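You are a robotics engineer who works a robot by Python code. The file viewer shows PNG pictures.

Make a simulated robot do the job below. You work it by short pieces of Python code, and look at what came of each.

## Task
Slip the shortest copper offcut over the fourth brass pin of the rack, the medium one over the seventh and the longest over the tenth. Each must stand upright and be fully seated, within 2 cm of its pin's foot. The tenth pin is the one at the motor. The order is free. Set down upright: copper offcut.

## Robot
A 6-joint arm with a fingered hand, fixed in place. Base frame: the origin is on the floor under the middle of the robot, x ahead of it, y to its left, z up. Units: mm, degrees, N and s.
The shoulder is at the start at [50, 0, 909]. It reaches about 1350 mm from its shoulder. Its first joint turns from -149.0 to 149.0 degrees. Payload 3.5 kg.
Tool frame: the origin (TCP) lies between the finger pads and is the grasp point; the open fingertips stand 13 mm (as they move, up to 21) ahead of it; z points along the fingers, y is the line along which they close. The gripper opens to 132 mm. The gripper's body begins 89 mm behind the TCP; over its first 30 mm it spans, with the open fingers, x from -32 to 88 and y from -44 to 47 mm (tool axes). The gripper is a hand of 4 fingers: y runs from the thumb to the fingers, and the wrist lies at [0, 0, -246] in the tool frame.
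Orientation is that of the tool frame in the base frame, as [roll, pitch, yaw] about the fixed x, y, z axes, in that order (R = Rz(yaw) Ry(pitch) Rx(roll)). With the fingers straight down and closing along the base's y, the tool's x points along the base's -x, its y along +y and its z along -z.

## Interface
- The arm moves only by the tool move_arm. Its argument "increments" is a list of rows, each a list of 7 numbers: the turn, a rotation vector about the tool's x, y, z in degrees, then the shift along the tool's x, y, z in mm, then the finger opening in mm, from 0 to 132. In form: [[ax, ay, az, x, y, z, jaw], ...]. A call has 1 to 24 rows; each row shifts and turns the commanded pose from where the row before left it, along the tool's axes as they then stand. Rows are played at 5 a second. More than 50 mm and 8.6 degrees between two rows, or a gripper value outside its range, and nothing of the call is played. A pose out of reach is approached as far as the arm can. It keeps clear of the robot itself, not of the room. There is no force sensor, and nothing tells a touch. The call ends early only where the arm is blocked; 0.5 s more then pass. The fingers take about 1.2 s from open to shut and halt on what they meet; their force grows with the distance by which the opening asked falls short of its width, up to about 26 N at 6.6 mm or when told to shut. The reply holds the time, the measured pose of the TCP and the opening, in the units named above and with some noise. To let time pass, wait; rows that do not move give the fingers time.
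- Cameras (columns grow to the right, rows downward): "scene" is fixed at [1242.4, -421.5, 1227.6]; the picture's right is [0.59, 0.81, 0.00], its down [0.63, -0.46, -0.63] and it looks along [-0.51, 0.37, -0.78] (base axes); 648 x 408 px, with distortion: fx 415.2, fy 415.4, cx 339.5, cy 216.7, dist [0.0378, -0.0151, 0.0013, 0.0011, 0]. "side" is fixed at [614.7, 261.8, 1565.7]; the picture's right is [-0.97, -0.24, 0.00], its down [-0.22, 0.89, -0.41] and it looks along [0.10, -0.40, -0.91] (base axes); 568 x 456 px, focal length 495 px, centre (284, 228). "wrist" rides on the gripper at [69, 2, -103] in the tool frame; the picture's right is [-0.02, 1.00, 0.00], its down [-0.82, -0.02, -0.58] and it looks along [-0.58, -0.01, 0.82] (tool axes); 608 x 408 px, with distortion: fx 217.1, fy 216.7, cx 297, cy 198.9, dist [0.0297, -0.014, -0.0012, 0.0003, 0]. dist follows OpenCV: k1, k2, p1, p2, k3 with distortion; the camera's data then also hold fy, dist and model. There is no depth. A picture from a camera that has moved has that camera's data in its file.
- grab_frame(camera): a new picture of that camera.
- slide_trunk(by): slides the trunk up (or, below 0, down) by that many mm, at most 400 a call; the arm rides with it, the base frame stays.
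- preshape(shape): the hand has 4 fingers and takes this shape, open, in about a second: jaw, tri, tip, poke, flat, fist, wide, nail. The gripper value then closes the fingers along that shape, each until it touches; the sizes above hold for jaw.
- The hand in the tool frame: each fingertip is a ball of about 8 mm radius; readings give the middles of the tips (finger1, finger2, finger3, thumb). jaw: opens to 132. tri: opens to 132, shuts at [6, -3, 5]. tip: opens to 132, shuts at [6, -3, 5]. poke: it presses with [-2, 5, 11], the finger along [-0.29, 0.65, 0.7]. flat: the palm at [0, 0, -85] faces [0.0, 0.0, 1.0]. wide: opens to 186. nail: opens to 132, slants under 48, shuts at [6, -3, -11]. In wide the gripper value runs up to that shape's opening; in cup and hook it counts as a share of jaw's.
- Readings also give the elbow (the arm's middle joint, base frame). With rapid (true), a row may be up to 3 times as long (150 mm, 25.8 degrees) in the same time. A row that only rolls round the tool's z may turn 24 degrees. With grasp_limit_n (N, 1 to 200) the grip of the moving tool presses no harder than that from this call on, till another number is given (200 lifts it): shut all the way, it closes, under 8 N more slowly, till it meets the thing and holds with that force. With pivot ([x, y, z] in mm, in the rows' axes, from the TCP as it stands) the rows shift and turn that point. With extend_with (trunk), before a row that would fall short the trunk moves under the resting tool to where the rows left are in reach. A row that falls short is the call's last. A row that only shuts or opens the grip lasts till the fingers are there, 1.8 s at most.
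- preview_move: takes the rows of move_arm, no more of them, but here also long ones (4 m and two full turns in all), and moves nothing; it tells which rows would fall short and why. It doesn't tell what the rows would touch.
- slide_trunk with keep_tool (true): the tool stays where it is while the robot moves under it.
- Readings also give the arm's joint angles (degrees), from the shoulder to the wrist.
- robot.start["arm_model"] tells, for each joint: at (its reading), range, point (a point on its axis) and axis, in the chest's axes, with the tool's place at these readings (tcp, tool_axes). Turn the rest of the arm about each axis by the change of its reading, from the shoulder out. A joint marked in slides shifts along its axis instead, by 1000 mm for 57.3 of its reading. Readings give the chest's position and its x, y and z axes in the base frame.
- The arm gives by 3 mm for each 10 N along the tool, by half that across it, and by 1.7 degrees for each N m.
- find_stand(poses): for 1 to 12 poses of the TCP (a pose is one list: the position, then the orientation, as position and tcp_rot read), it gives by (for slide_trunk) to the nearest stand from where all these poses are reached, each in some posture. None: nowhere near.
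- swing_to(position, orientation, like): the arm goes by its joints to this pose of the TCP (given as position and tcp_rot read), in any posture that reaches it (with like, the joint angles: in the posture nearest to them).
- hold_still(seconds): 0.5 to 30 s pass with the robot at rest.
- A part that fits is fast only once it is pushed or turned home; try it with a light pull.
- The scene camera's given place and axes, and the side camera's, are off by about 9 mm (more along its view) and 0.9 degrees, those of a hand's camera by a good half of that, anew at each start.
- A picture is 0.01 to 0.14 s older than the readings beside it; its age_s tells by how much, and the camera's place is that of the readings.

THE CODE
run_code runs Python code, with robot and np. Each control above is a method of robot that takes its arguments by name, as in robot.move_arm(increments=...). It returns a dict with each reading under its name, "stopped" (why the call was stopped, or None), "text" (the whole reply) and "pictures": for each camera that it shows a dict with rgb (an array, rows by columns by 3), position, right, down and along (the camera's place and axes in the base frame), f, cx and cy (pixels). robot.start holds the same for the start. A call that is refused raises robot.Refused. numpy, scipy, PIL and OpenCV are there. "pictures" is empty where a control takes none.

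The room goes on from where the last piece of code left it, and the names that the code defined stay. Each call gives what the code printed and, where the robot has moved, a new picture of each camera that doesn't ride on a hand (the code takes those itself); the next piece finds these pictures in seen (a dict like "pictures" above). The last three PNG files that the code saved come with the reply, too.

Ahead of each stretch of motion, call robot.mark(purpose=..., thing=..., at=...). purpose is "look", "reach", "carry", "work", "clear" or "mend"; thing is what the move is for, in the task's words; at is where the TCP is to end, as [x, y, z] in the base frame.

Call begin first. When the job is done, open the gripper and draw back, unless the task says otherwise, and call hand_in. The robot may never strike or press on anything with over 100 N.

Request:
begin()

```text
The code runs in /workdir/runs/start0.
time: 0.0
position: [659.4, 467.3, 662.8]
tcp_rot: [180.0, 0.1, 179.9]
grip_width: 131.9
shape: jaw
fingertips: [[18.8, 74.3, 5.0], [-17.9, 74.2, 5.2], [-18.7, -73.6, 4.4], [17.4, -73.9, 5.0]]
joint angles: [-37.5, 0.0, 5.3, 11.1, -0.1, -89.9, -52.5]
elbow: [580.6, 406.5, 910.6]
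trunk travel left (down, up): [-574.0, 396.0]
chest position: [-0.3, -0.5, 909.1]
chest axes: [[1.0, -0.0002, 0.0], [0.0002, 1.0, 0.0], [0.0, 0.0, 1.0]]
at 0 s; pictures: scene, side
```

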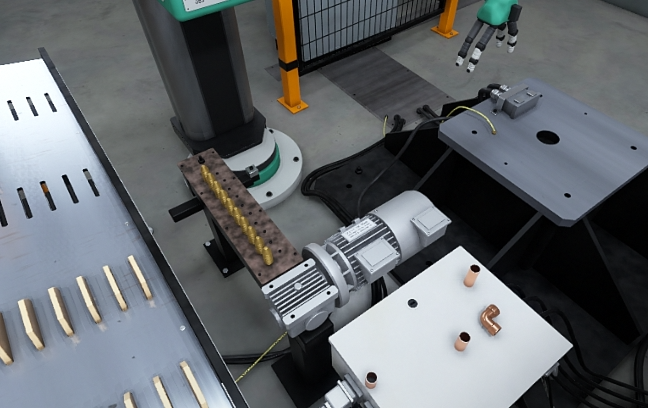

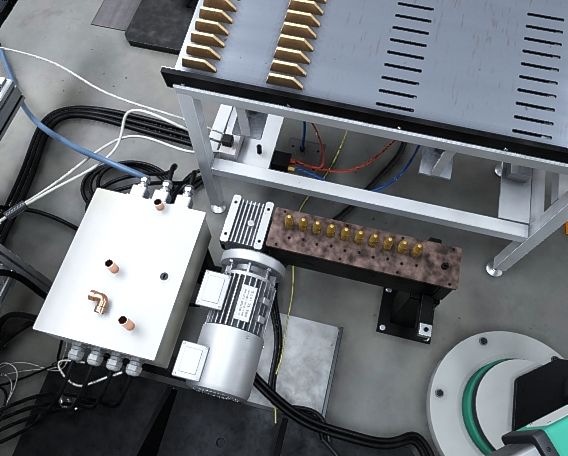

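```python
import numpy as np, cv2
from PIL import Image
print(robot.start.keys())
for k,v in robot.start.items():
    if k!='pictures': print(k, v)
for c,p in robot.start['pictures'].items():
    print(c,{k:v for k,v in p.items() if k!='rgb'}, p['rgb'].shape)
def crop(img,x0,y0,x1,y1,s,name=None):
    im=Image.fromarray(img).crop((x0,y0,x1,y1)).resize((int((x1-x0)*s),int((y1-y0)*s)),Image.BICUBIC)
    if name: im.save(name)
    return im
P=robot.start['pictures']
crop(P['scene']['rgb'],170,130,350,310,6,'a.png')
crop(P['scene']['rgb'],340,240,540,408,6,'b.png')
w=robot.grab_frame(camera='wrist')
print({k:v for k,v in w['pictures']['wrist'].items() if k!='rgb'})
crop(w['pictures']['wrist']['rgb'],0,0,608,408,2,'c.png')
```

```text
dict_keys(['stopped', 'text', 'time', 'position', 'tcp_rot', 'grip_width', 'shape', 'fingertips', 'joint angles', 'elbow', 'trunk travel left (down, up)', 'chest position', 'chest axes', 'pictures', 'arm_model'])
stopped None
text time: 0.0
position: [659.4, 467.3, 662.8]
tcp_rot: [180.0, 0.1, 179.9]
grip_width: 131.9
shape: jaw
fingertips: [[18.8, 74.3, 5.0], [-17.9, 74.2, 5.2], [-18.7, -73.6, 4.4], [17.4, -73.9, 5.0]]
joint angles: [-37.5, 0.0, 5.3, 11.1, -0.1, -89.9, -52.5]
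elbow: [580.6, 406.5, 910.6]
trunk travel left (down, up): [-574.0, 396.0]
chest position: [-0.3, -0.5, 909.1]
chest axes: [[1.0, -0.0002, 0.0], [0.0002, 1.0, 0.0], [0.0, 0.0, 1.0]]
time 0.0
position [659.4, 467.3, 662.8]
tcp_rot [180.0, 0.1, 179.9]
grip_width 131.9
shape jaw
fingertips [[18.8, 74.3, 5.0], [-17.9, 74.2, 5.2], [-18.7, -73.6, 4.4], [17.4, -73.9, 5.0]]
joint angles [-37.5, 0.0, 5.3, 11.1, -0.1, -89.9, -52.5]
elbow [580.6, 406.5, 910.6]
trunk travel left (down, up) [-574.0, 396.0]
chest position [-0.3, -0.5, 909.1]
chest axes [[1.0, -0.0002, 0.0], [0.0002, 1.0, 0.0], [0.0, 0.0, 1.0]]
arm_model {'at': [-37.48, 0.0, 5.31, 11.14, -0.06, -89.93, -52.46], 'range': [[-147.0, 147.0], [0.0, 0.0], [0.0, 18.0], [0.0, 18.0], [-164.0, 164.0], [-115.0, 115.0], [-172.0, 172.0]], 'point': [[50.0, 0.0, -110.0], [50.0, 0.0, 0.0], [409.2, 275.4, 0.0], [579.4, 405.9, 0.0], [579.4, 405.9, 0.0], [658.8, 466.8, 0.0], [658.9, 466.8, -65.0]], 'axis': [[0.0, 0.0, -1.0], [0.0, 0.0, 0.0], [0.7936, 0.6085, 0.0], [0.7936, 0.6085, 0.0], [0.7936, 0.6085, 0.0], [0.6085, -0.7936, 0.001], [0.0016, -0.0001, -1.0]], 'slides': [False, False, True, True, False, False, False], 'tcp': [659.2, 466.8, -246.3], 'tool_axes': [[-1.0, 0.0011, -0.0016], [0.0011, 1.0, -0.0001], [0.0016, -0.0001, -1.0]]}
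scene {'position': array([1242.4, -421.5, 1227.6]), 'right': array([0.5883, 0.8086, 0.    ]), 'down': array([ 0.6278, -0.4568, -0.6302]), 'along': array([-0.5096,  0.3708, -0.7764]), 'f': 415.2, 'cx': 339.5, 'cy': 216.7, 'fy': 415.4, 'dist': array([ 0.0378, -0.0151,  0.0013,  0.0011,  0.    ]), 'model': 'radial', 'age_s': 0.055} (408, 648, 3)
wrist {'position': array([588.7, 470.2, 767.4]), 'right': array([ 2.670e-02,  9.996e-01, -4.000e-04]), 'down': array([ 0.8146, -0.0215,  0.5796]), 'along': array([ 0.5793, -0.0159, -0.8149]), 'f': 217.1, 'cx': 297.0, 'cy': 198.9, 'fy': 216.7, 'dist': array([ 0.0297, -0.014 , -0.0012,  0.0003,  0.    ]), 'model': 'radial', 'age_s': 0.03} (408, 608, 3)
side {'position': array([ 614.7,  261.8, 1565.7]), 'right': array([-0.9713, -0.238 ,  0.    ]), 'down': array([-0.2173,  0.8867, -0.4082]), 'along': array([ 0.0971, -0.3964, -0.9129]), 'f': 495.0, 'cx': 284.0, 'cy': 228.0, 'age_s': 0.105} (456, 568, 3)
{'position': array([588.7, 470.2, 767.4]), 'right': array([ 2.670e-02,  9.996e-01, -4.000e-04]), 'down': array([ 0.8146, -0.0215,  0.5796]), 'along': array([ 0.5793, -0.0159, -0.8149]), 'f': 217.1, 'cx': 297.0, 'cy': 198.9, 'fy': 216.7, 'dist': array([ 0.0297, -0.014 , -0.0012,  0.0003,  0.    ]), 'model': 'radial', 'age_s': 0.03}
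at 0 s; pictures: a.png, b.png, c.png
```

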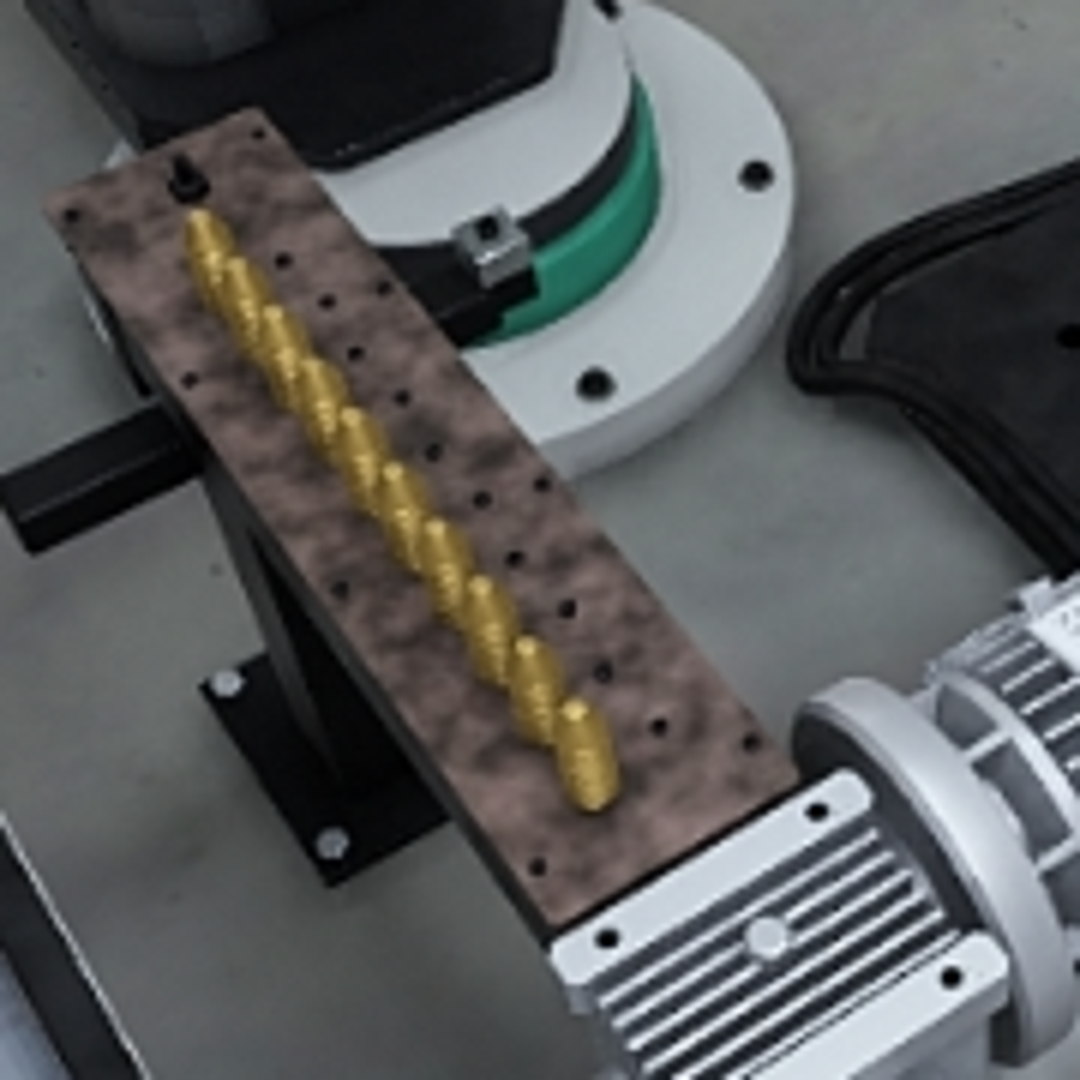

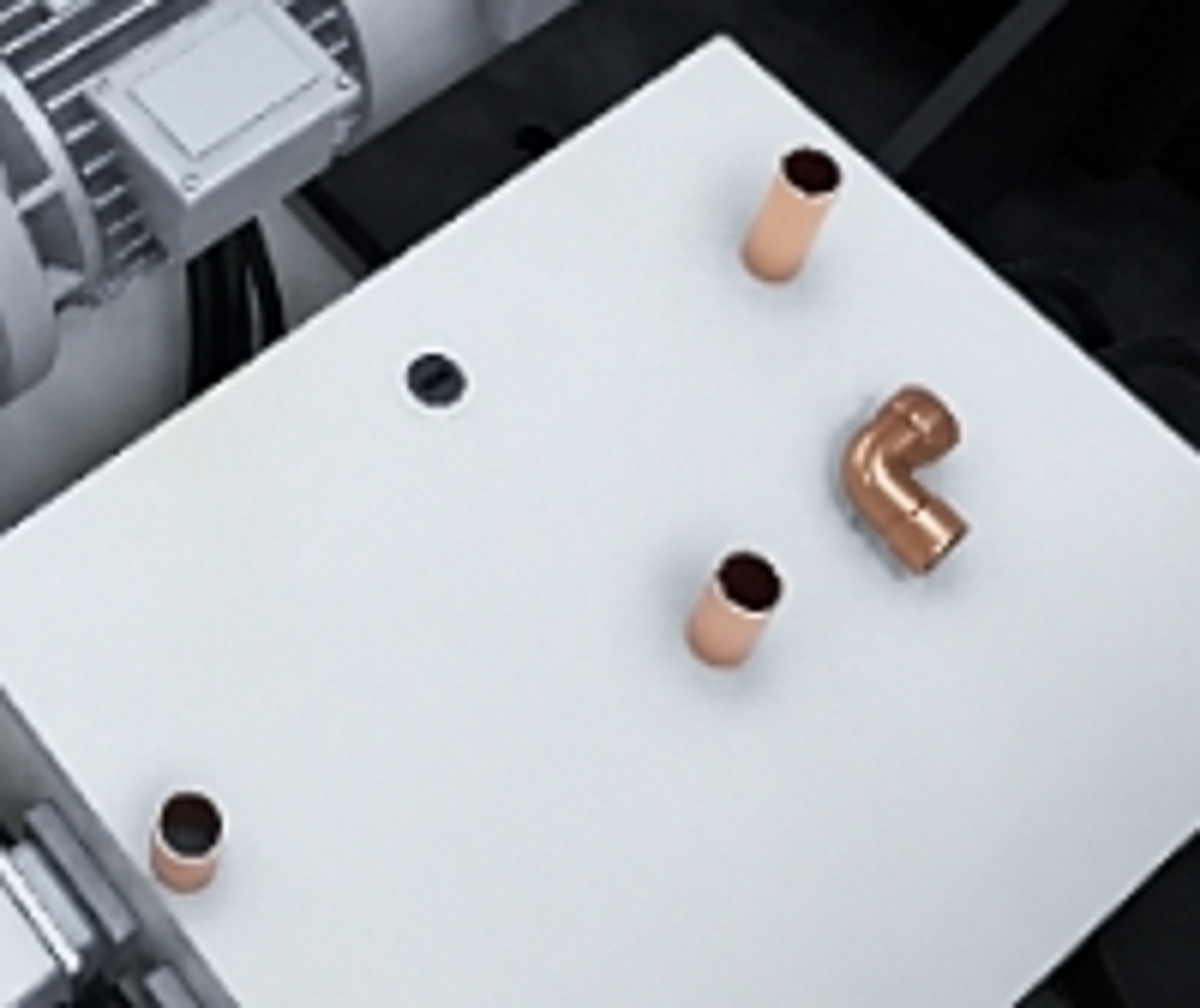

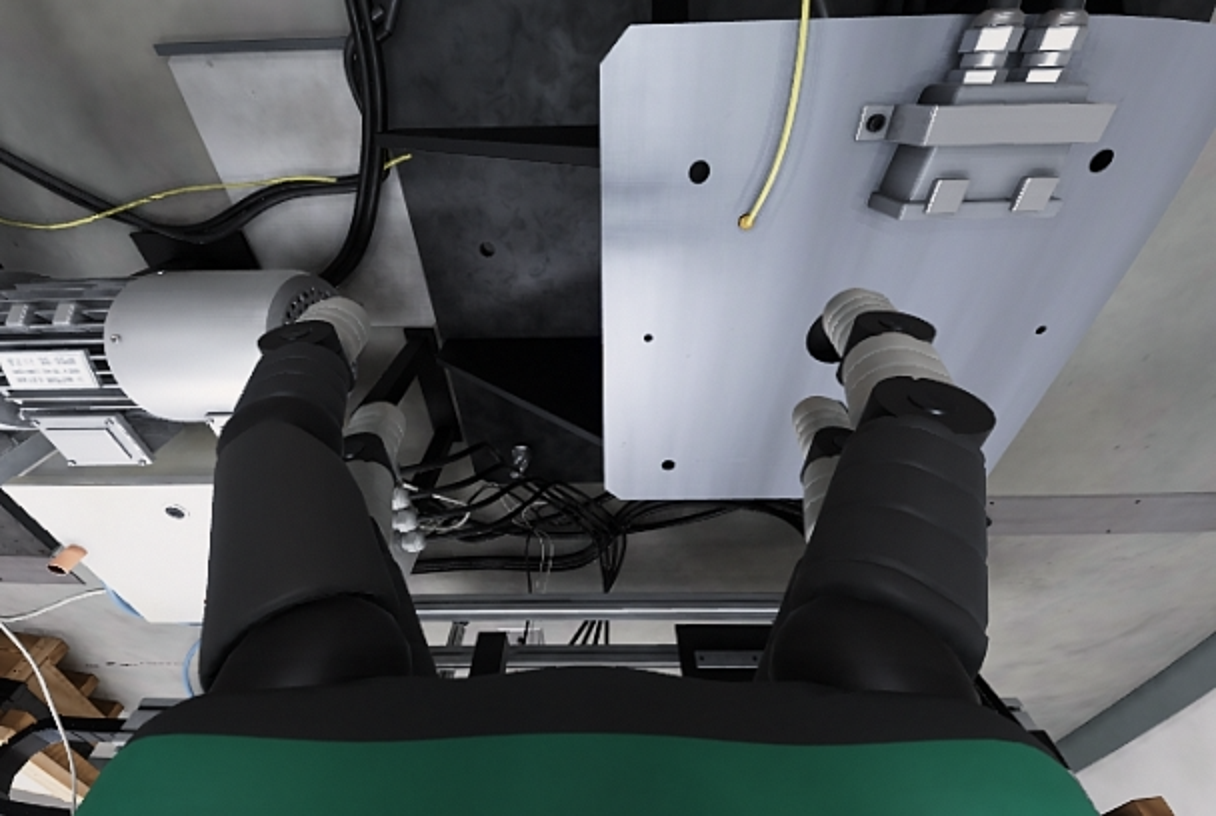

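```python
crop(P['side']['rgb'],260,190,470,300,6,'a.png')
crop(P['side']['rgb'],25,175,225,375,5,'b.png')
```

```text
at 0 s; pictures: a.png, b.png
```

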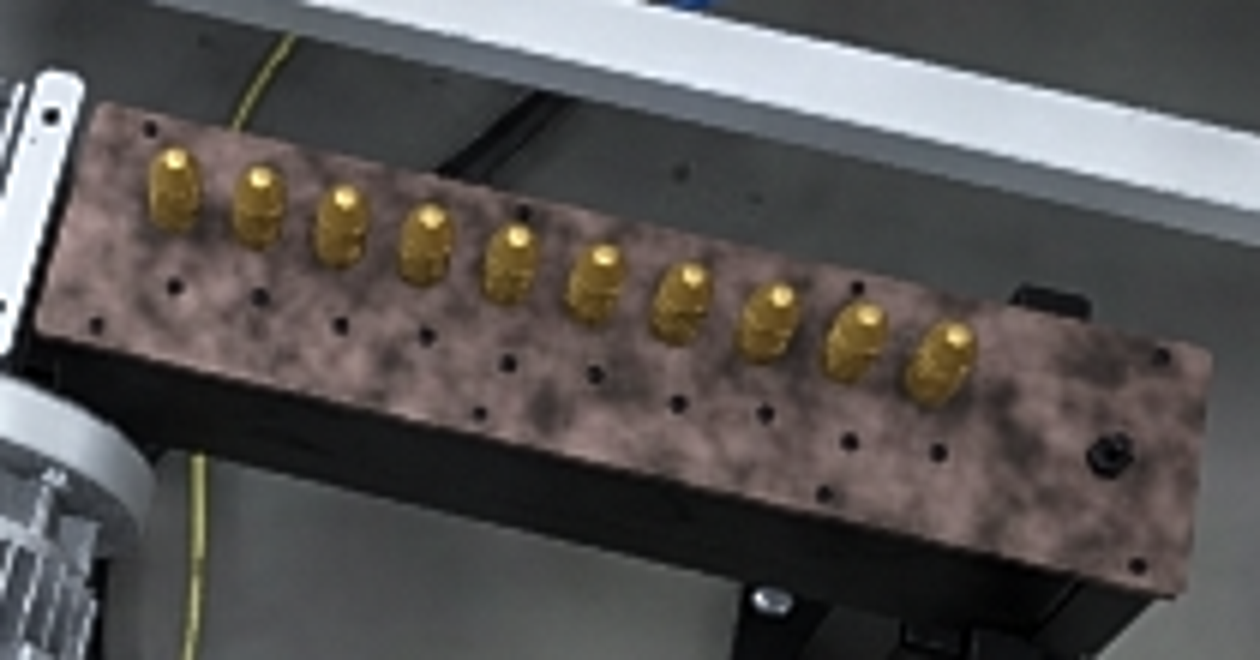

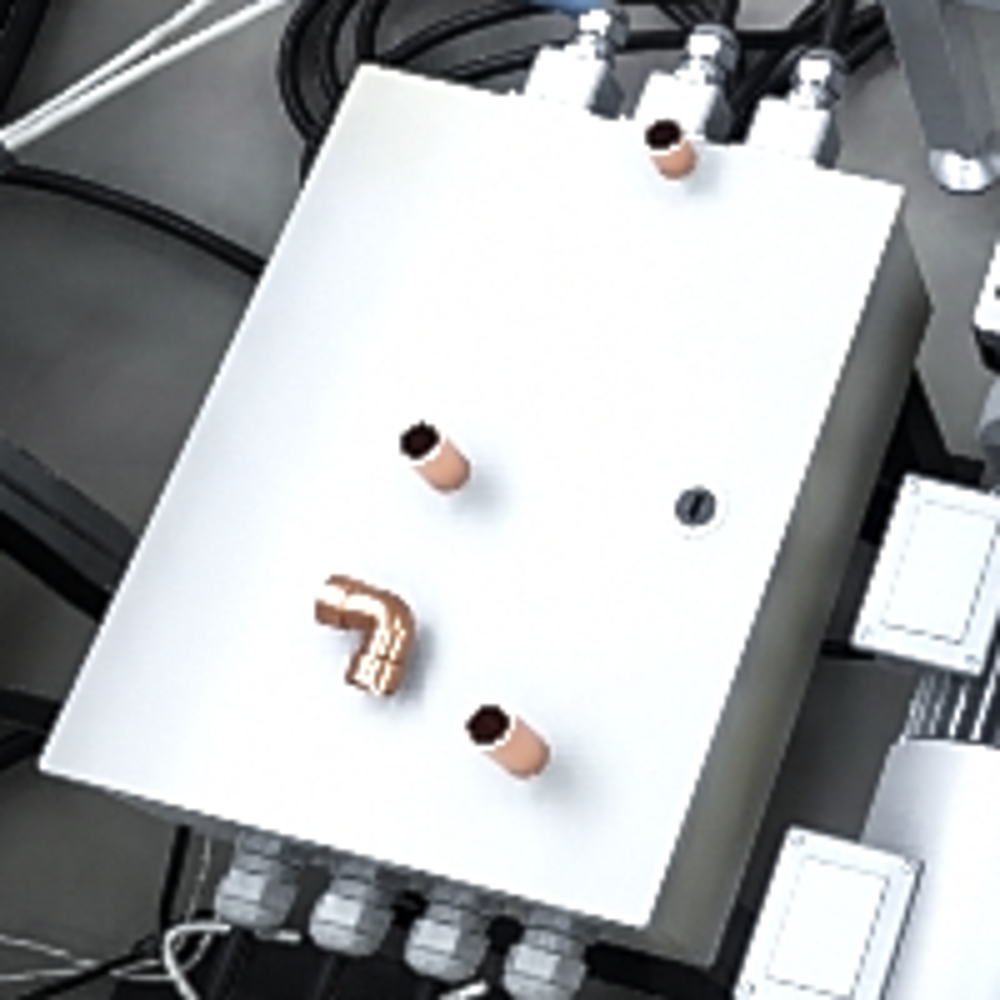

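```python
from scipy.spatial.transform import Rotation as Rot
from scipy.optimize import least_squares
def camK(c):
    return np.array([[c['f'],0,c['cx']],[0,c.get('fy',c['f']),c['cy']],[0,0,1.]]), np.array(c.get('dist',np.zeros(5)),float)
def camR(c):
    R=np.array([c['right'],c['down'],c['along']],float).T
    U,S,Vt=np.linalg.svd(R); return U@Vt
def ray(c,uv):
    K,d=camK(c)
    n=cv2.undistortPoints(np.array([[uv]],float),K,d)[0,0]
    v=camR(c)@np.array([n[0],n[1],1.]); return np.array(c['position'],float), v/np.linalg.norm(v)
def proj(c,X):
    K,d=camK(c); X=np.atleast_2d(np.array(X,float))
    Y=(X-np.array(c['position']))@camR(c)
    x=Y[:,0]/Y[:,2]; y=Y[:,1]/Y[:,2]; r2=x*x+y*y
    k=1+d[0]*r2+d[1]*r2*r2+d[4]*r2**3
    xd=x*k+2*d[2]*x*y+d[3]*(r2+2*x*x); yd=y*k+d[2]*(r2+2*y*y)+2*d[3]*x*y
    return np.stack([K[0,0]*xd+K[0,2],K[1,1]*yd+K[1,2]],1)
def tri(rays):
    A=np.zeros((3,3));b=np.zeros(3)
    for o,v in rays:
        M=np.eye(3)-np.outer(v,v);A+=M;b+=M@o
    X=np.linalg.solve(A,b)
    return X,[float(np.linalg.norm(np.cross(X-o,v))) for o,v in rays]
def onz(c,uv,z):
    o,v=ray(c,uv); return o+v*(z-o[2])/v[2]
sc=P['scene'];sd=P['side']
def A(X,Y): return (170+X/6,130+Y/6)
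def B(X,Y): return (340+X/6,240+Y/6)
def C(X,Y): return (260+X/6,190+Y/6)
def D(X,Y): return (25+X/5,175+Y/5)
pairs={
'p10':(A(575,708),C(176,159)),'p9':(A(526,645),C(261,177)),'p8':(A(480,584),C(346,196)),'p7':(A(436,527),C(431,216)),
'p6':(A(393,470),C(518,236)),'p5':(A(352,416),C(605,255)),'p4':(A(312,364),C(693,275)),'p3':(A(274,313),C(782,295)),'p2':(A(236,264),C(869,314)),'p1':(A(199,217),C(958,334)),
'h10':(A(658,726),C(175,287)),'h9':(A(603,671),C(260,297)),'h8':(A(567,608),C(341,325)),'h7':(A(514,558),C(427,335)),'h6':(A(481,499),C(508,363)),'h5':(A(432,452),C(595,374)),'h4':(A(402,397),C(678,403)),'h3':(A(354,353),C(765,413)),'h2':(A(326,301),C(849,441)),'h1':(A(282,261),C(938,452)),
'c1':(A(751,741),C(97,325)),'c2':(A(537,866),C(151,129)),'c3':(A(258,133),C(1138,565)),'c4':(A(72,215),C(1161,357)),'c5':(A(542,484),C(480,413)),'c6':(A(384,288),C(825,493)),'c7':(A(340,589),C(524,213)),'c8':(A(189,379),C(857,288)),
'Ltop':(B(811,171),D(488,725)),'Mtop':(B(749,582),D(420,441)),'Stop':(B(191,824),D(663,135)),'lock':(B(436,380),D(696,507)),
'boxc1':(B(722,33),D(648,926)),
'boxc2':((329.5,339),D(903,187)),'boxc3':((573,346),D(40,768)),
}
T={}
for k,(a,b) in pairs.items():
    X,e=tri([ray(sc,a),ray(sd,b)]);T[k]=X;print(k,X.round(1),np.round(e,1))
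```

```text
p10 [ 725.2 -244.9  475.3] [0.3 0.3]
p9 [ 689.7 -245.4  475.4] [0.5 0.5]
p8 [ 654.3 -245.4  475.5] [0.7 0.7]
p7 [ 619.1 -245.5  474.6] [1. 1.]
p6 [ 583.2 -245.5  474.4] [1.2 1.2]
p5 [ 547.8 -245.6  474.3] [1.1 1.1]
p4 [ 512.  -245.8  473.7] [1.2 1.2]
p3 [ 476.1 -245.7  473.4] [1.2 1.2]
p2 [ 441.1 -246.   473.8] [1.5 1.5]
p1 [ 405.3 -246.3  473.3] [1.8 1.8]
h10 [ 716.8 -211.1  424.5] [0.5 0.5]
h9 [ 681.4 -215.1  424.4] [0.5 0.5]
h8 [ 645.8 -211.   424.4] [0.7 0.7]
h7 [ 610.2 -215.6  423.7] [0.9 0.9]
h6 [ 575.  -211.4  424.1] [1.2 1.2]
h5 [ 539.2 -215.6  423.3] [1.2 1.2]
h4 [ 503.7 -211.2  423.3] [1.4 1.4]
h3 [ 468.1 -215.9  422.9] [1.8 1.8]
h2 [ 432.9 -211.8  423.7] [1.9 1.9]
h1 [ 396.7 -216.3  422.1] [1.8 1.8]
c1 [ 744.3 -186.1  425.4] [0.2 0.2]
c2 [ 744.1 -279.9  424.2] [0.3 0.3]
c3 [ 312.1 -187.7  422.1] [2.1 2.1]
c4 [ 312.2 -280.6  421. ] [2.1 2.1]
c5 [ 582.2 -186.9  423.7] [0.8 0.8]
c6 [ 439.3 -187.2  422.6] [1.4 1.4]
c7 [ 581.6 -280.2  422.5] [0.6 0.6]
c8 [ 439.3 -280.5  422.3] [1.7 1.7]
Ltop [1028.8   90.8  468.9] [0.2 0.2]
Mtop [1117.8  -32.2  452.6] [0.9 0.9]
Stop [1067.8 -221.9  435.4] [1.4 1.4]
lock [992.8 -44.3 407.9] [0.4 0.4]
boxc1 [946.7 151.6 408.3] [0.2 0.2]
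boxc2 [ 949.3 -236.3  402.7] [2.1 2.1]
boxc3 [1249.   151.1  408.9] [0.7 0.7]
at 0 s; pictures: none, as the robot has not moved
```

```python
print(robot.preview_move(increments=[[0,0,0,0,0,20,132]]*10)['text'])
print(robot.find_stand(poses=[[1029,91,450,180,0,180],[1029,91,540,180,0,180],[512,-246,445,180,0,180],[512,-246,540,180,0,180]])['text'])
print(robot.find_stand(poses=[[1029,91,450,180,0,180]])['text'])
crop(P['scene']['rgb'],0,0,648,408,2,'a.png')
crop(P['side']['rgb'],0,0,568,456,2,'b.png')
crop(P['scene']['rgb'],440,0,540,90,8,'c.png')
```

```text
would fall short: row 1, 2, 3, 4, 5, 6, 7, 8, 9, 10 (row 1: the arm can't take that pose from this posture; short by 20.0 mm and 0.0 degrees; the last pose is in reach with the trunk moved by -200.0 mm; with extend_with the robot looks for a place from which the rows are in reach)
fingertips at the last pose, as now bent (base frame): [[642.0, 541.0, 458.0], [678.0, 541.0, 458.0], [677.0, 393.0, 458.0], [641.0, 393.0, 458.0]]
by: None
by: None
at 0 s; pictures: scene, side, a.png, b.png, c.png
```

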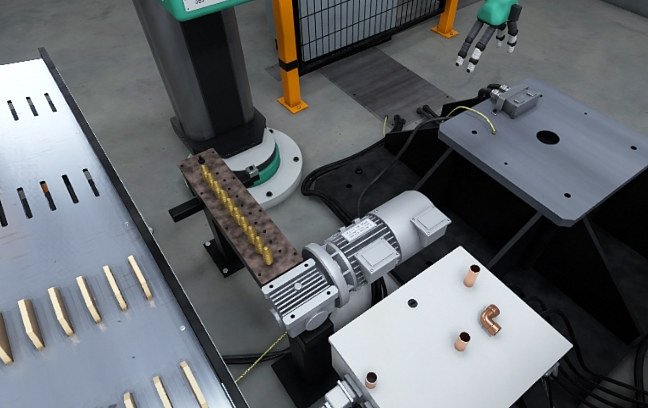

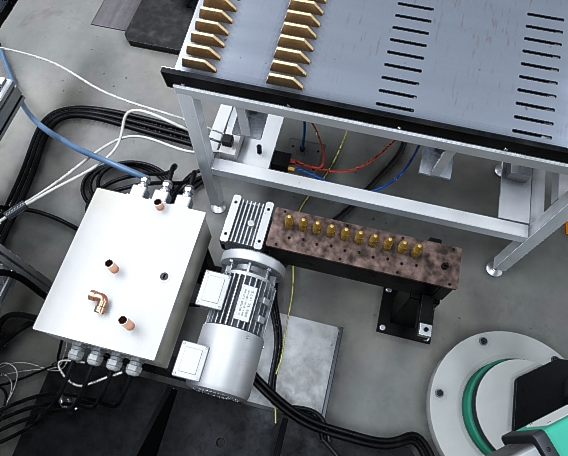

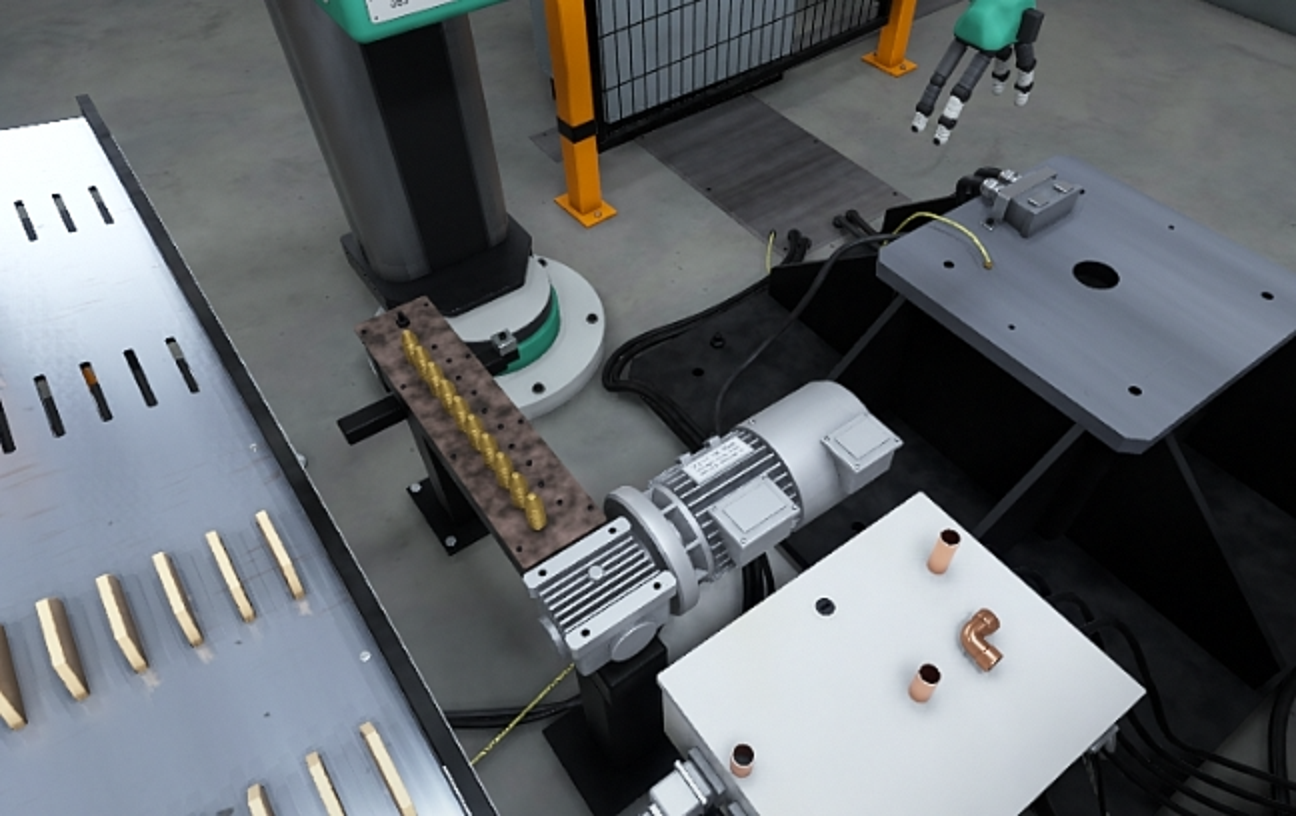

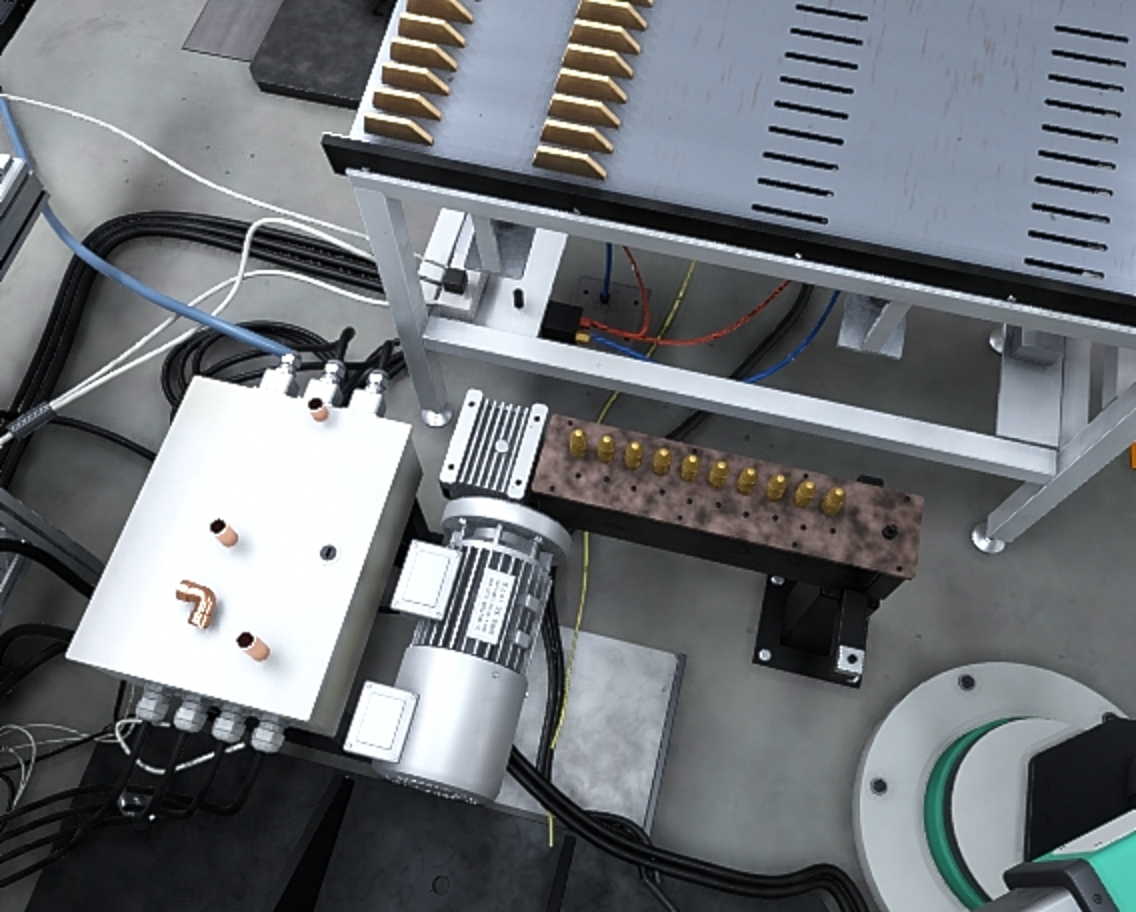

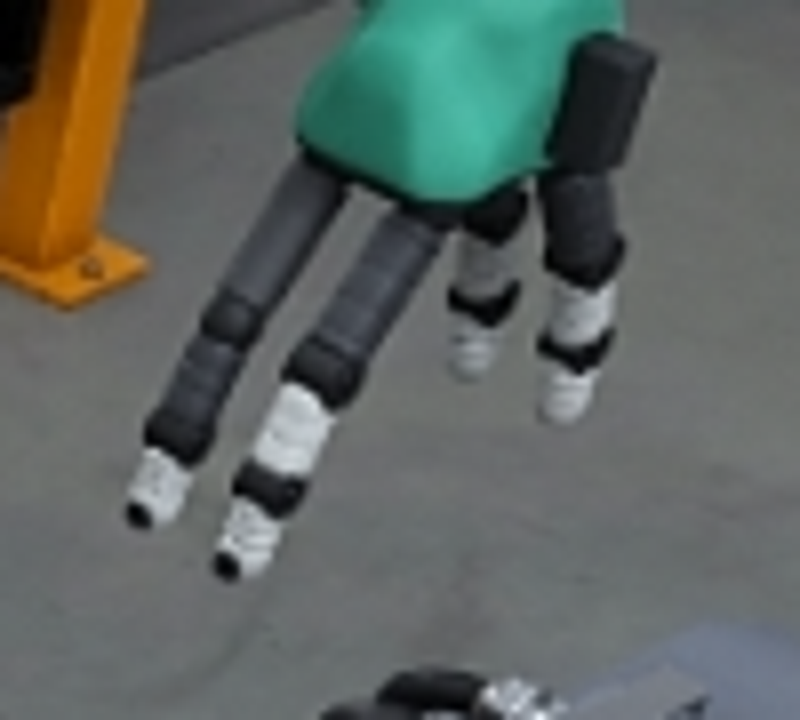

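```python
pairs2={
'wood_row2_end':((264/2,512/2),(606/2,165/2)),
'wood_row2_end_b':((301/2,598/2),(534/2,163/2)),
'slot':((172/2,340/2),(826/2,220/2)),
'slotb':((197/2,390/2),(754/2,208/2)),
'gearcap':((597/2,573/2),(501/2,446/2)),
'label':((718/2,461/2),(494/2,606/2)),
'tb1':((752/2,511/2),(425/2,579/2)),
'tb2':((862/2,439/2),(380/2,721/2)),
'bolt':((402/2,315/2),(891/2,530/2)),
}
for k,(a,b) in pairs2.items():
    X,e=tri([ray(sc,a),ray(sd,b)]);print(k,X.round(1),np.round(e,1))
wr0=w['pictures']['wrist']
for k,(a,b) in {'tableh1':((948/2,264/2),(699/2,172/2)),'tableh2':((1135/2,390/2),(668/2,465/2)),'tableh3':((1011/2,327/2),(648/2,338/2)),'h4':((1171/2,227/2),(1100/2,161/2)),'lock':(B(436,380),(176/2,512/2))}.items():
    X,e=tri([ray(sc,a),ray(wr0,b)]);print(k,X.round(1),np.round(e,1))
for uv in [(84/2,96/2),(300/2,460/2),(497/2,815/2)]:
    print([onz(sc,uv,z).round(0) for z in (600,650,700)])
for uv in [(324/2,134/2),(1135/2,296/2)]:
    print([onz(sd,uv,z).round(0) for z in (600,650,700)])
# fingertips in the scene picture
def pose(r):
    return np.array(r['position'],float), Rot.from_euler('xyz',r['tcp_rot'],degrees=True).as_matrix()
p0,R0=pose(robot.start)
tips=np.array(robot.start['fingertips'])@R0.T+p0
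print(tips, (proj(sc,tips)-[440,0])*8, proj(wr0,tips)*2)
```

```text
wood_row2_end [ 754.4 -472.9  684.3] [5.2 5.2]
wood_row2_end_b [ 835.9 -474.7  667.8] [1. 1.]
slot [ 500.2 -475.   667.9] [0.4 0.4]
slotb [ 580.  -474.   667.6] [0.9 0.9]
gearcap [ 821.9 -226.6  425.4] [0.1 0.1]
label [775.8 -24.3 421.9] [0.8 0.8]
tb1 [861.5 -37.4 427.4] [2.4 2.4]
tb2 [860.9 134.6 433.4] [1.6 1.6]
bolt [ 330.9 -228.1  437.5] [2.4 2.4]
tableh1 [645.7 552.7 359.1] [5. 5.]
tableh2 [983.5 552.7 361.5] [2.5 2.5]
tableh3 [799.9 518.1 359.5] [3.9 3.9]
h4 [ 700.9 1113.7  185.5] [41.3 41.3]
lock [995.8 -46.5 414.5] [0.9 0.9]
[array([-167., -442.,  600.]), array([ -55., -440.,  650.]), array([  58., -439.,  700.])]
[array([ 646., -430.,  600.]), array([ 693., -429.,  650.]), array([ 741., -429.,  700.])]
[array([1035., -429.,  600.]), array([1051., -428.,  650.]), array([1068., -428.,  700.])]
[array([1119., -513.,  600.]), array([1093., -473.,  650.]), array([1067., -433.,  700.])]
[array([ 131., -509.,  600.]), array([ 156., -469.,  650.]), array([ 181., -429.,  700.])]
[[640.73846179 541.63268373 657.76719544]
 [677.43852453 541.46862982 657.6312493 ]
 [677.9791663  393.66746111 658.43264434]
 [641.87979987 393.43046599 657.7696389 ]] [[485.97463121 343.12861373]
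 [574.82551067 390.44603666]
 [257.79413311 540.28024793]
 [170.25160323 491.41552539]] [[864.16775248 313.62280297]
 [824.63204414 419.95336494]
 [365.60631605 432.19688781]
 [322.1268236  330.6416841 ]]
at 0 s; pictures: none, as the robot has not moved
```

```python
robot.mark(purpose='reach',thing='longest copper offcut',at=[1029,91,450])
r=robot.preshape(shape='tip')
print(r['text'])
w=robot.grab_frame(camera='wrist')
crop(w['pictures']['wrist']['rgb'],0,0,608,408,2,'c.png')
s=robot.grab_frame(camera='scene')
crop(s['pictures']['scene']['rgb'],440,0,540,90,8,'a.png')
```

```text
time: 0.9
position: [659.3, 467.4, 662.8]
tcp_rot: [180.0, 0.1, 179.9]
grip_width: 131.9
shape: tip
fingertips: [[18.8, 74.3, 5.0], [-17.9, 74.2, 5.2], [-18.7, -73.6, 4.4], [17.4, -73.9, 5.0]]
joint angles: [-37.5, 0.0, 5.3, 11.1, -0.1, -89.9, -52.5]
elbow: [580.6, 407.0, 905.4]
trunk travel left (down, up): [-574.0, 396.0]
chest position: [-0.3, -0.5, 909.1]
chest axes: [[1.0, 0.0, 0.0], [0.0, 1.0, 0.0], [0.0, 0.0, 1.0]]
at 1 s; pictures: scene, side, c.png, a.png
```

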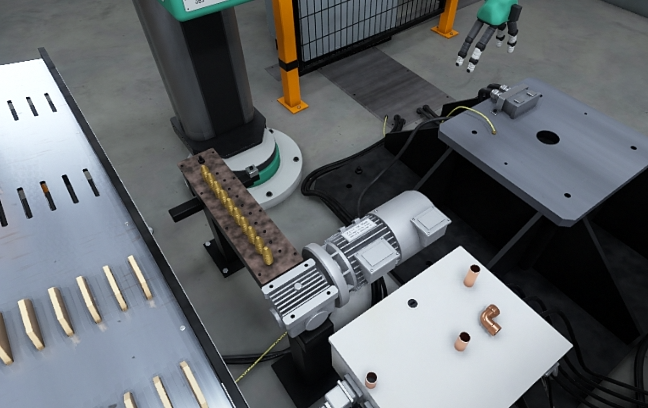

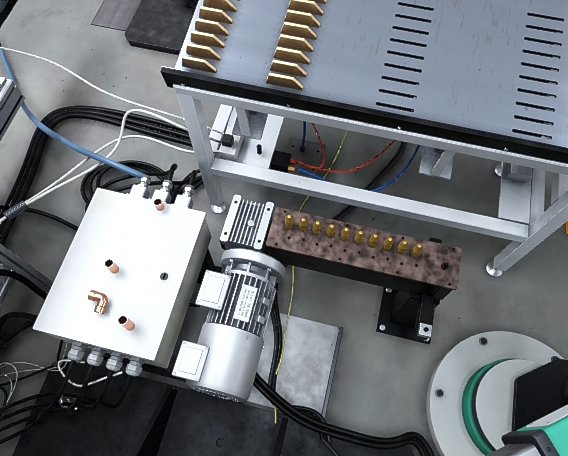

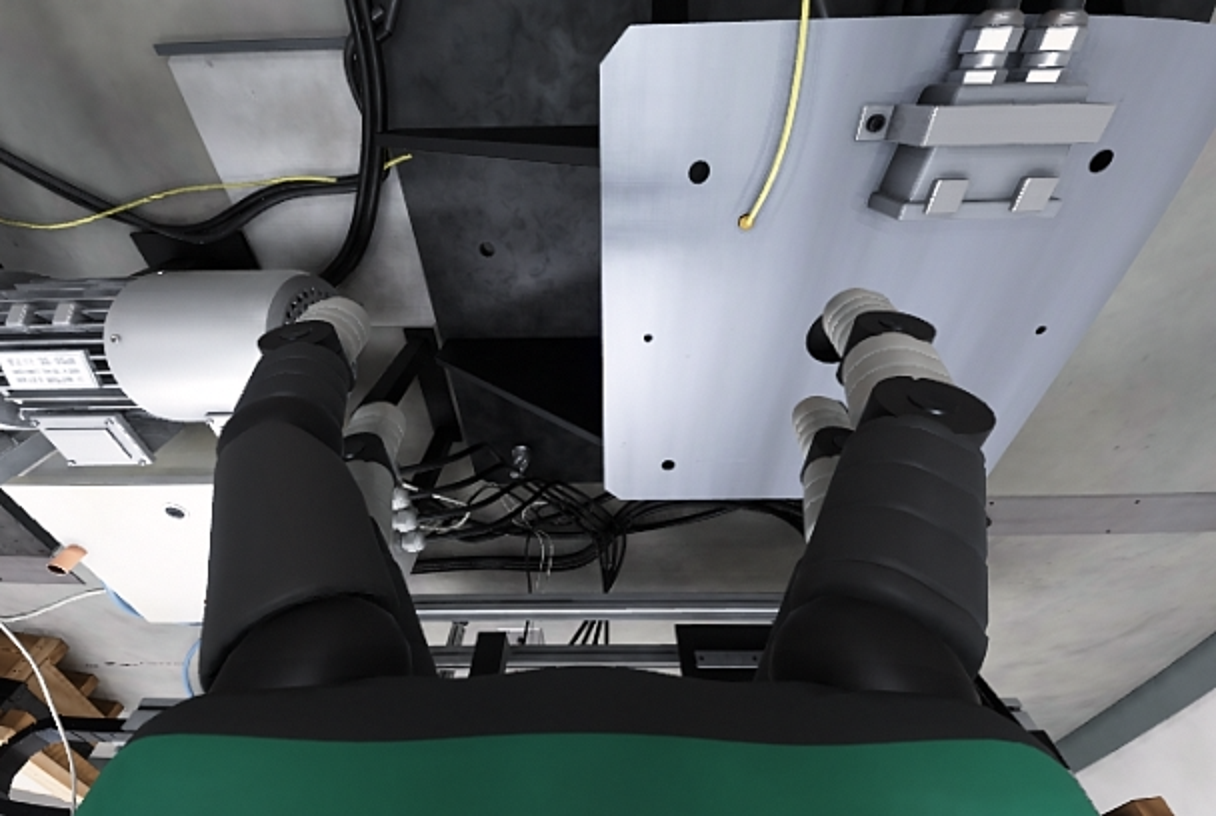

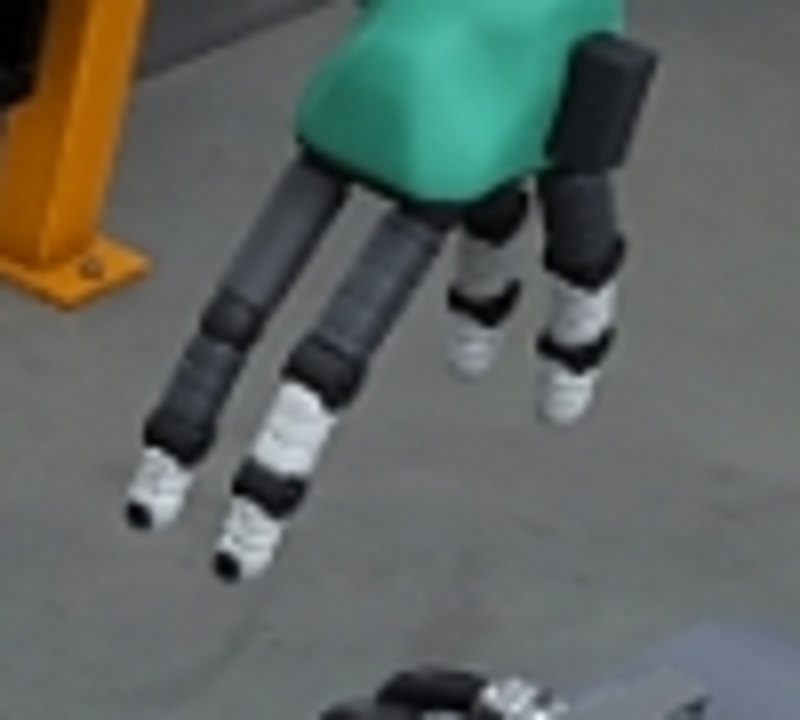

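```python
LOG=[]   # (tag, reading, wrist picture)
def snap(tag,n=4,cams=('wrist',)):
    out={'tag':tag}
    for cam in cams:
        ims=[];ps=[];rs=[];tp=[]
        for i in range(n):
            g=robot.grab_frame(camera=cam); c=g['pictures'][cam]; ims.append(c['rgb'].astype(float))
            if 'position' in g:
                ps.append(g['position']); rs.append(g['tcp_rot']); tp.append(g['fingertips'])
        c=dict(c); c['rgb']=np.clip(np.mean(ims,0)+.5,0,255).astype(np.uint8); out[cam]=c
        if ps:
            out['p']=np.mean(ps,0); out['R']=Rot.from_euler('xyz',rs,degrees=True).mean().as_matrix(); out['tips']=np.mean(tp,0)
    LOG.append(out); return out
def prof(n):
    t=np.linspace(0,1,n+1); v=np.minimum(1,np.minimum((np.arange(n)+1)/3,(n-np.arange(n))/3)); return np.cumsum(v)/v.sum()
def rows_line(dxy_tool,j0,j1,vmax=46,dyaw=0,nmin=1):
    d=np.array([dxy_tool[0],dxy_tool[1],0.]);L=np.linalg.norm(d)
    n=nmin
    while True:
        s=prof(n); ds=np.diff(np.r_[0,s])
        if ds.max()*L<=vmax and ds.max()*abs(dyaw)<=8: break
        n+=1
    rows=[];a=0
    for i in range(n):
        v=Rot.from_euler('z',-a,degrees=True).apply(d*ds[i]); a+=dyaw*ds[i]
        rows.append([0,0,float(dyaw*ds[i]),float(v[0]),float(v[1]),0,float(j0+(j1-j0)*s[i])])
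    return rows
p,R=pose(r)
tgt=np.array([1029+18,91,p[2]])
rows=rows_line((R.T@(tgt-p))[:2],132,46)
print(len(rows), robot.preview_move(increments=rows)['text'])
r=robot.move_arm(increments=rows)
print(r['text'])
g=robot.grab_frame(camera='wrist'); print(g.keys(), g['text'])
S1=snap('L_high')
crop(S1['wrist']['rgb'],0,0,608,408,2,'c.png')
```

```text
14 every row is in reach
fingertips at the last pose, as now bent (base frame): [[1030.0, 165.0, 658.0], [1066.0, 165.0, 658.0], [1065.0, 17.0, 658.0], [1029.0, 17.0, 658.0]]
time: 4.3
position: [1048.3, 88.6, 662.0]
tcp_rot: [180.0, 0.1, 179.9]
grip_width: 44.7
shape: tip
fingertips: [[18.0, 30.3, 4.9], [-17.9, 29.3, 4.1], [-18.4, -29.9, 5.0], [18.7, -31.4, 4.2]]
joint angles: [-5.1, 0.0, 12.4, 17.5, 0.0, -89.9, -84.8]
elbow: [948.3, 78.4, 909.6]
joints allow a turn about the tool's z of: [0.0, 0.0]
trunk travel left (down, up): [-574.0, 396.0]
chest position: [-0.3, -0.5, 909.1]
chest axes: [[1.0, 0.0, 0.0], [0.0, 1.0, 0.0], [0.0, 0.0, 1.0]]
dict_keys(['stopped', 'text', 'taken', 'pictures']) taken
at 4 s; pictures: scene, side, c.png
```

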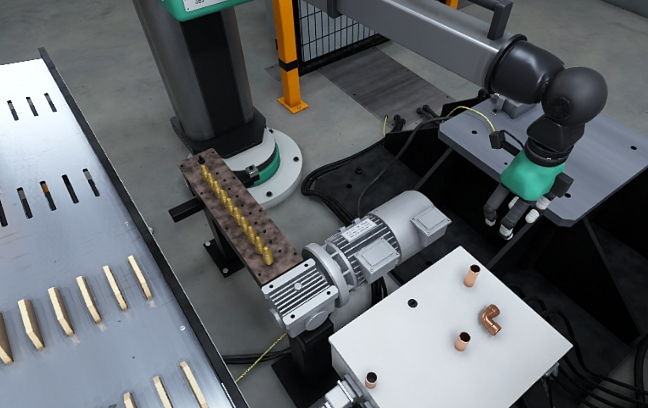

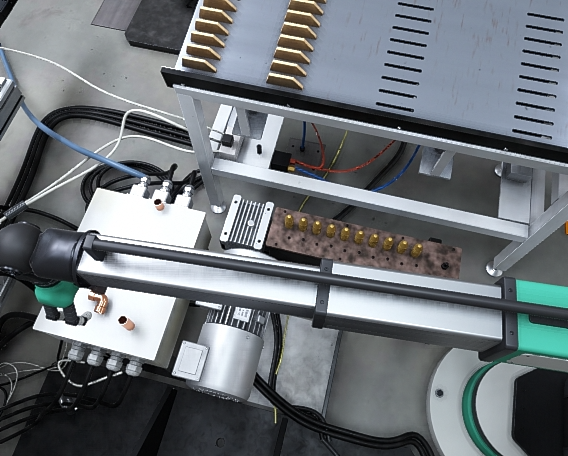

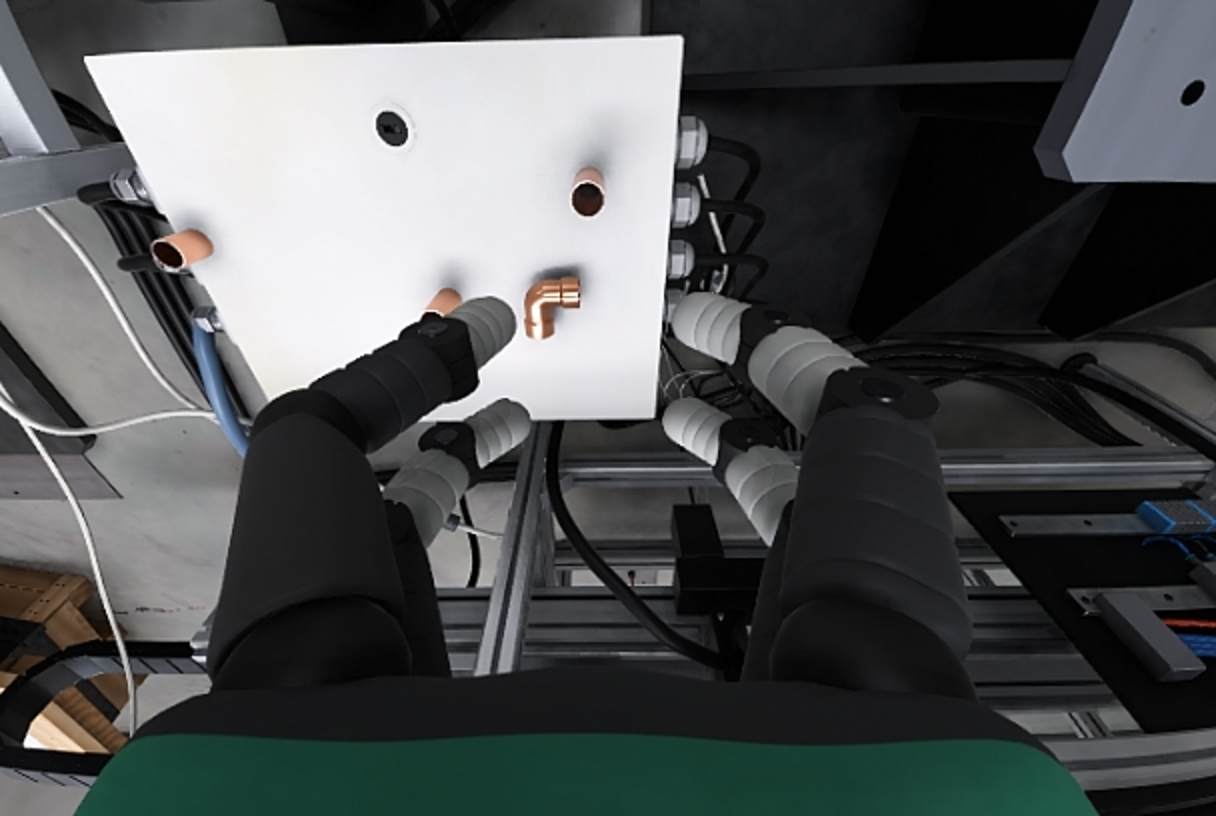

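```python
p1,R1=pose(r)
for (pp,RR,c) in [(p0,R0,wr0),(p1,R1,S1['wrist'])]:
    print(RR.T@(c['position']-pp), (RR.T@camR(c)).T.round(4))
for i in range(4):
    c=robot.grab_frame(camera='wrist')['pictures']['wrist']; print(c['position'],c['along'],c['right'],c['age_s'])
c=S1['wrist']
for k in ['Ltop','Mtop','Stop','lock','boxc1','boxc2','boxc3']:
    print(k,proj(c,T[k])*2)
print(proj(c,np.array(r['fingertips'])@R1.T+p1)*2)
crop(c['rgb'],170,40,370,230,6,'a.png')
crop(c['rgb'],20,10,170,160,6,'b.png')
```

```text
[  70.52228473    2.77660087 -104.72324405] [[-2.500e-02  9.997e-01  5.000e-04]
 [-8.157e-01 -2.010e-02 -5.782e-01]
 [-5.780e-01 -1.480e-02  8.159e-01]]
[  69.82438126    3.87782092 -104.62202582] [[-0.0252  0.9997  0.    ]
 [-0.8164 -0.0205 -0.5772]
 [-0.577  -0.0146  0.8166]]
[978.3  92.6 766.5] [ 0.5784 -0.0156 -0.8156] [ 0.0269  0.9996 -0.    ] 0.049
[978.3  92.6 766.5] [ 0.5784 -0.0156 -0.8156] [ 0.0269  0.9996 -0.    ] 0.049
[978.3  92.6 766.5] [ 0.5784 -0.0156 -0.8156] [ 0.0269  0.9996 -0.    ] 0.049
[978.3  92.6 766.5] [ 0.5784 -0.0156 -0.8156] [ 0.0269  0.9996 -0.    ] 0.049
Ltop [[593.39531748 187.40877891]]
Mtop [[438.13061626 313.90534611]]
Stop [[172.88892757 246.731042  ]]
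lock [[395.7283754 118.0576879]]
boxc1 [[688.09395808  18.95980019]]
boxc2 [[89.57128838 49.8730163 ]]
boxc3 [[657.931755  409.9052169]]
[[695.51477697 319.36442302]
 [680.39669563 423.80481606]
 [496.69893395 426.85511445]
 [469.50692983 323.3018176 ]]
at 4 s; pictures: a.png, b.png
```

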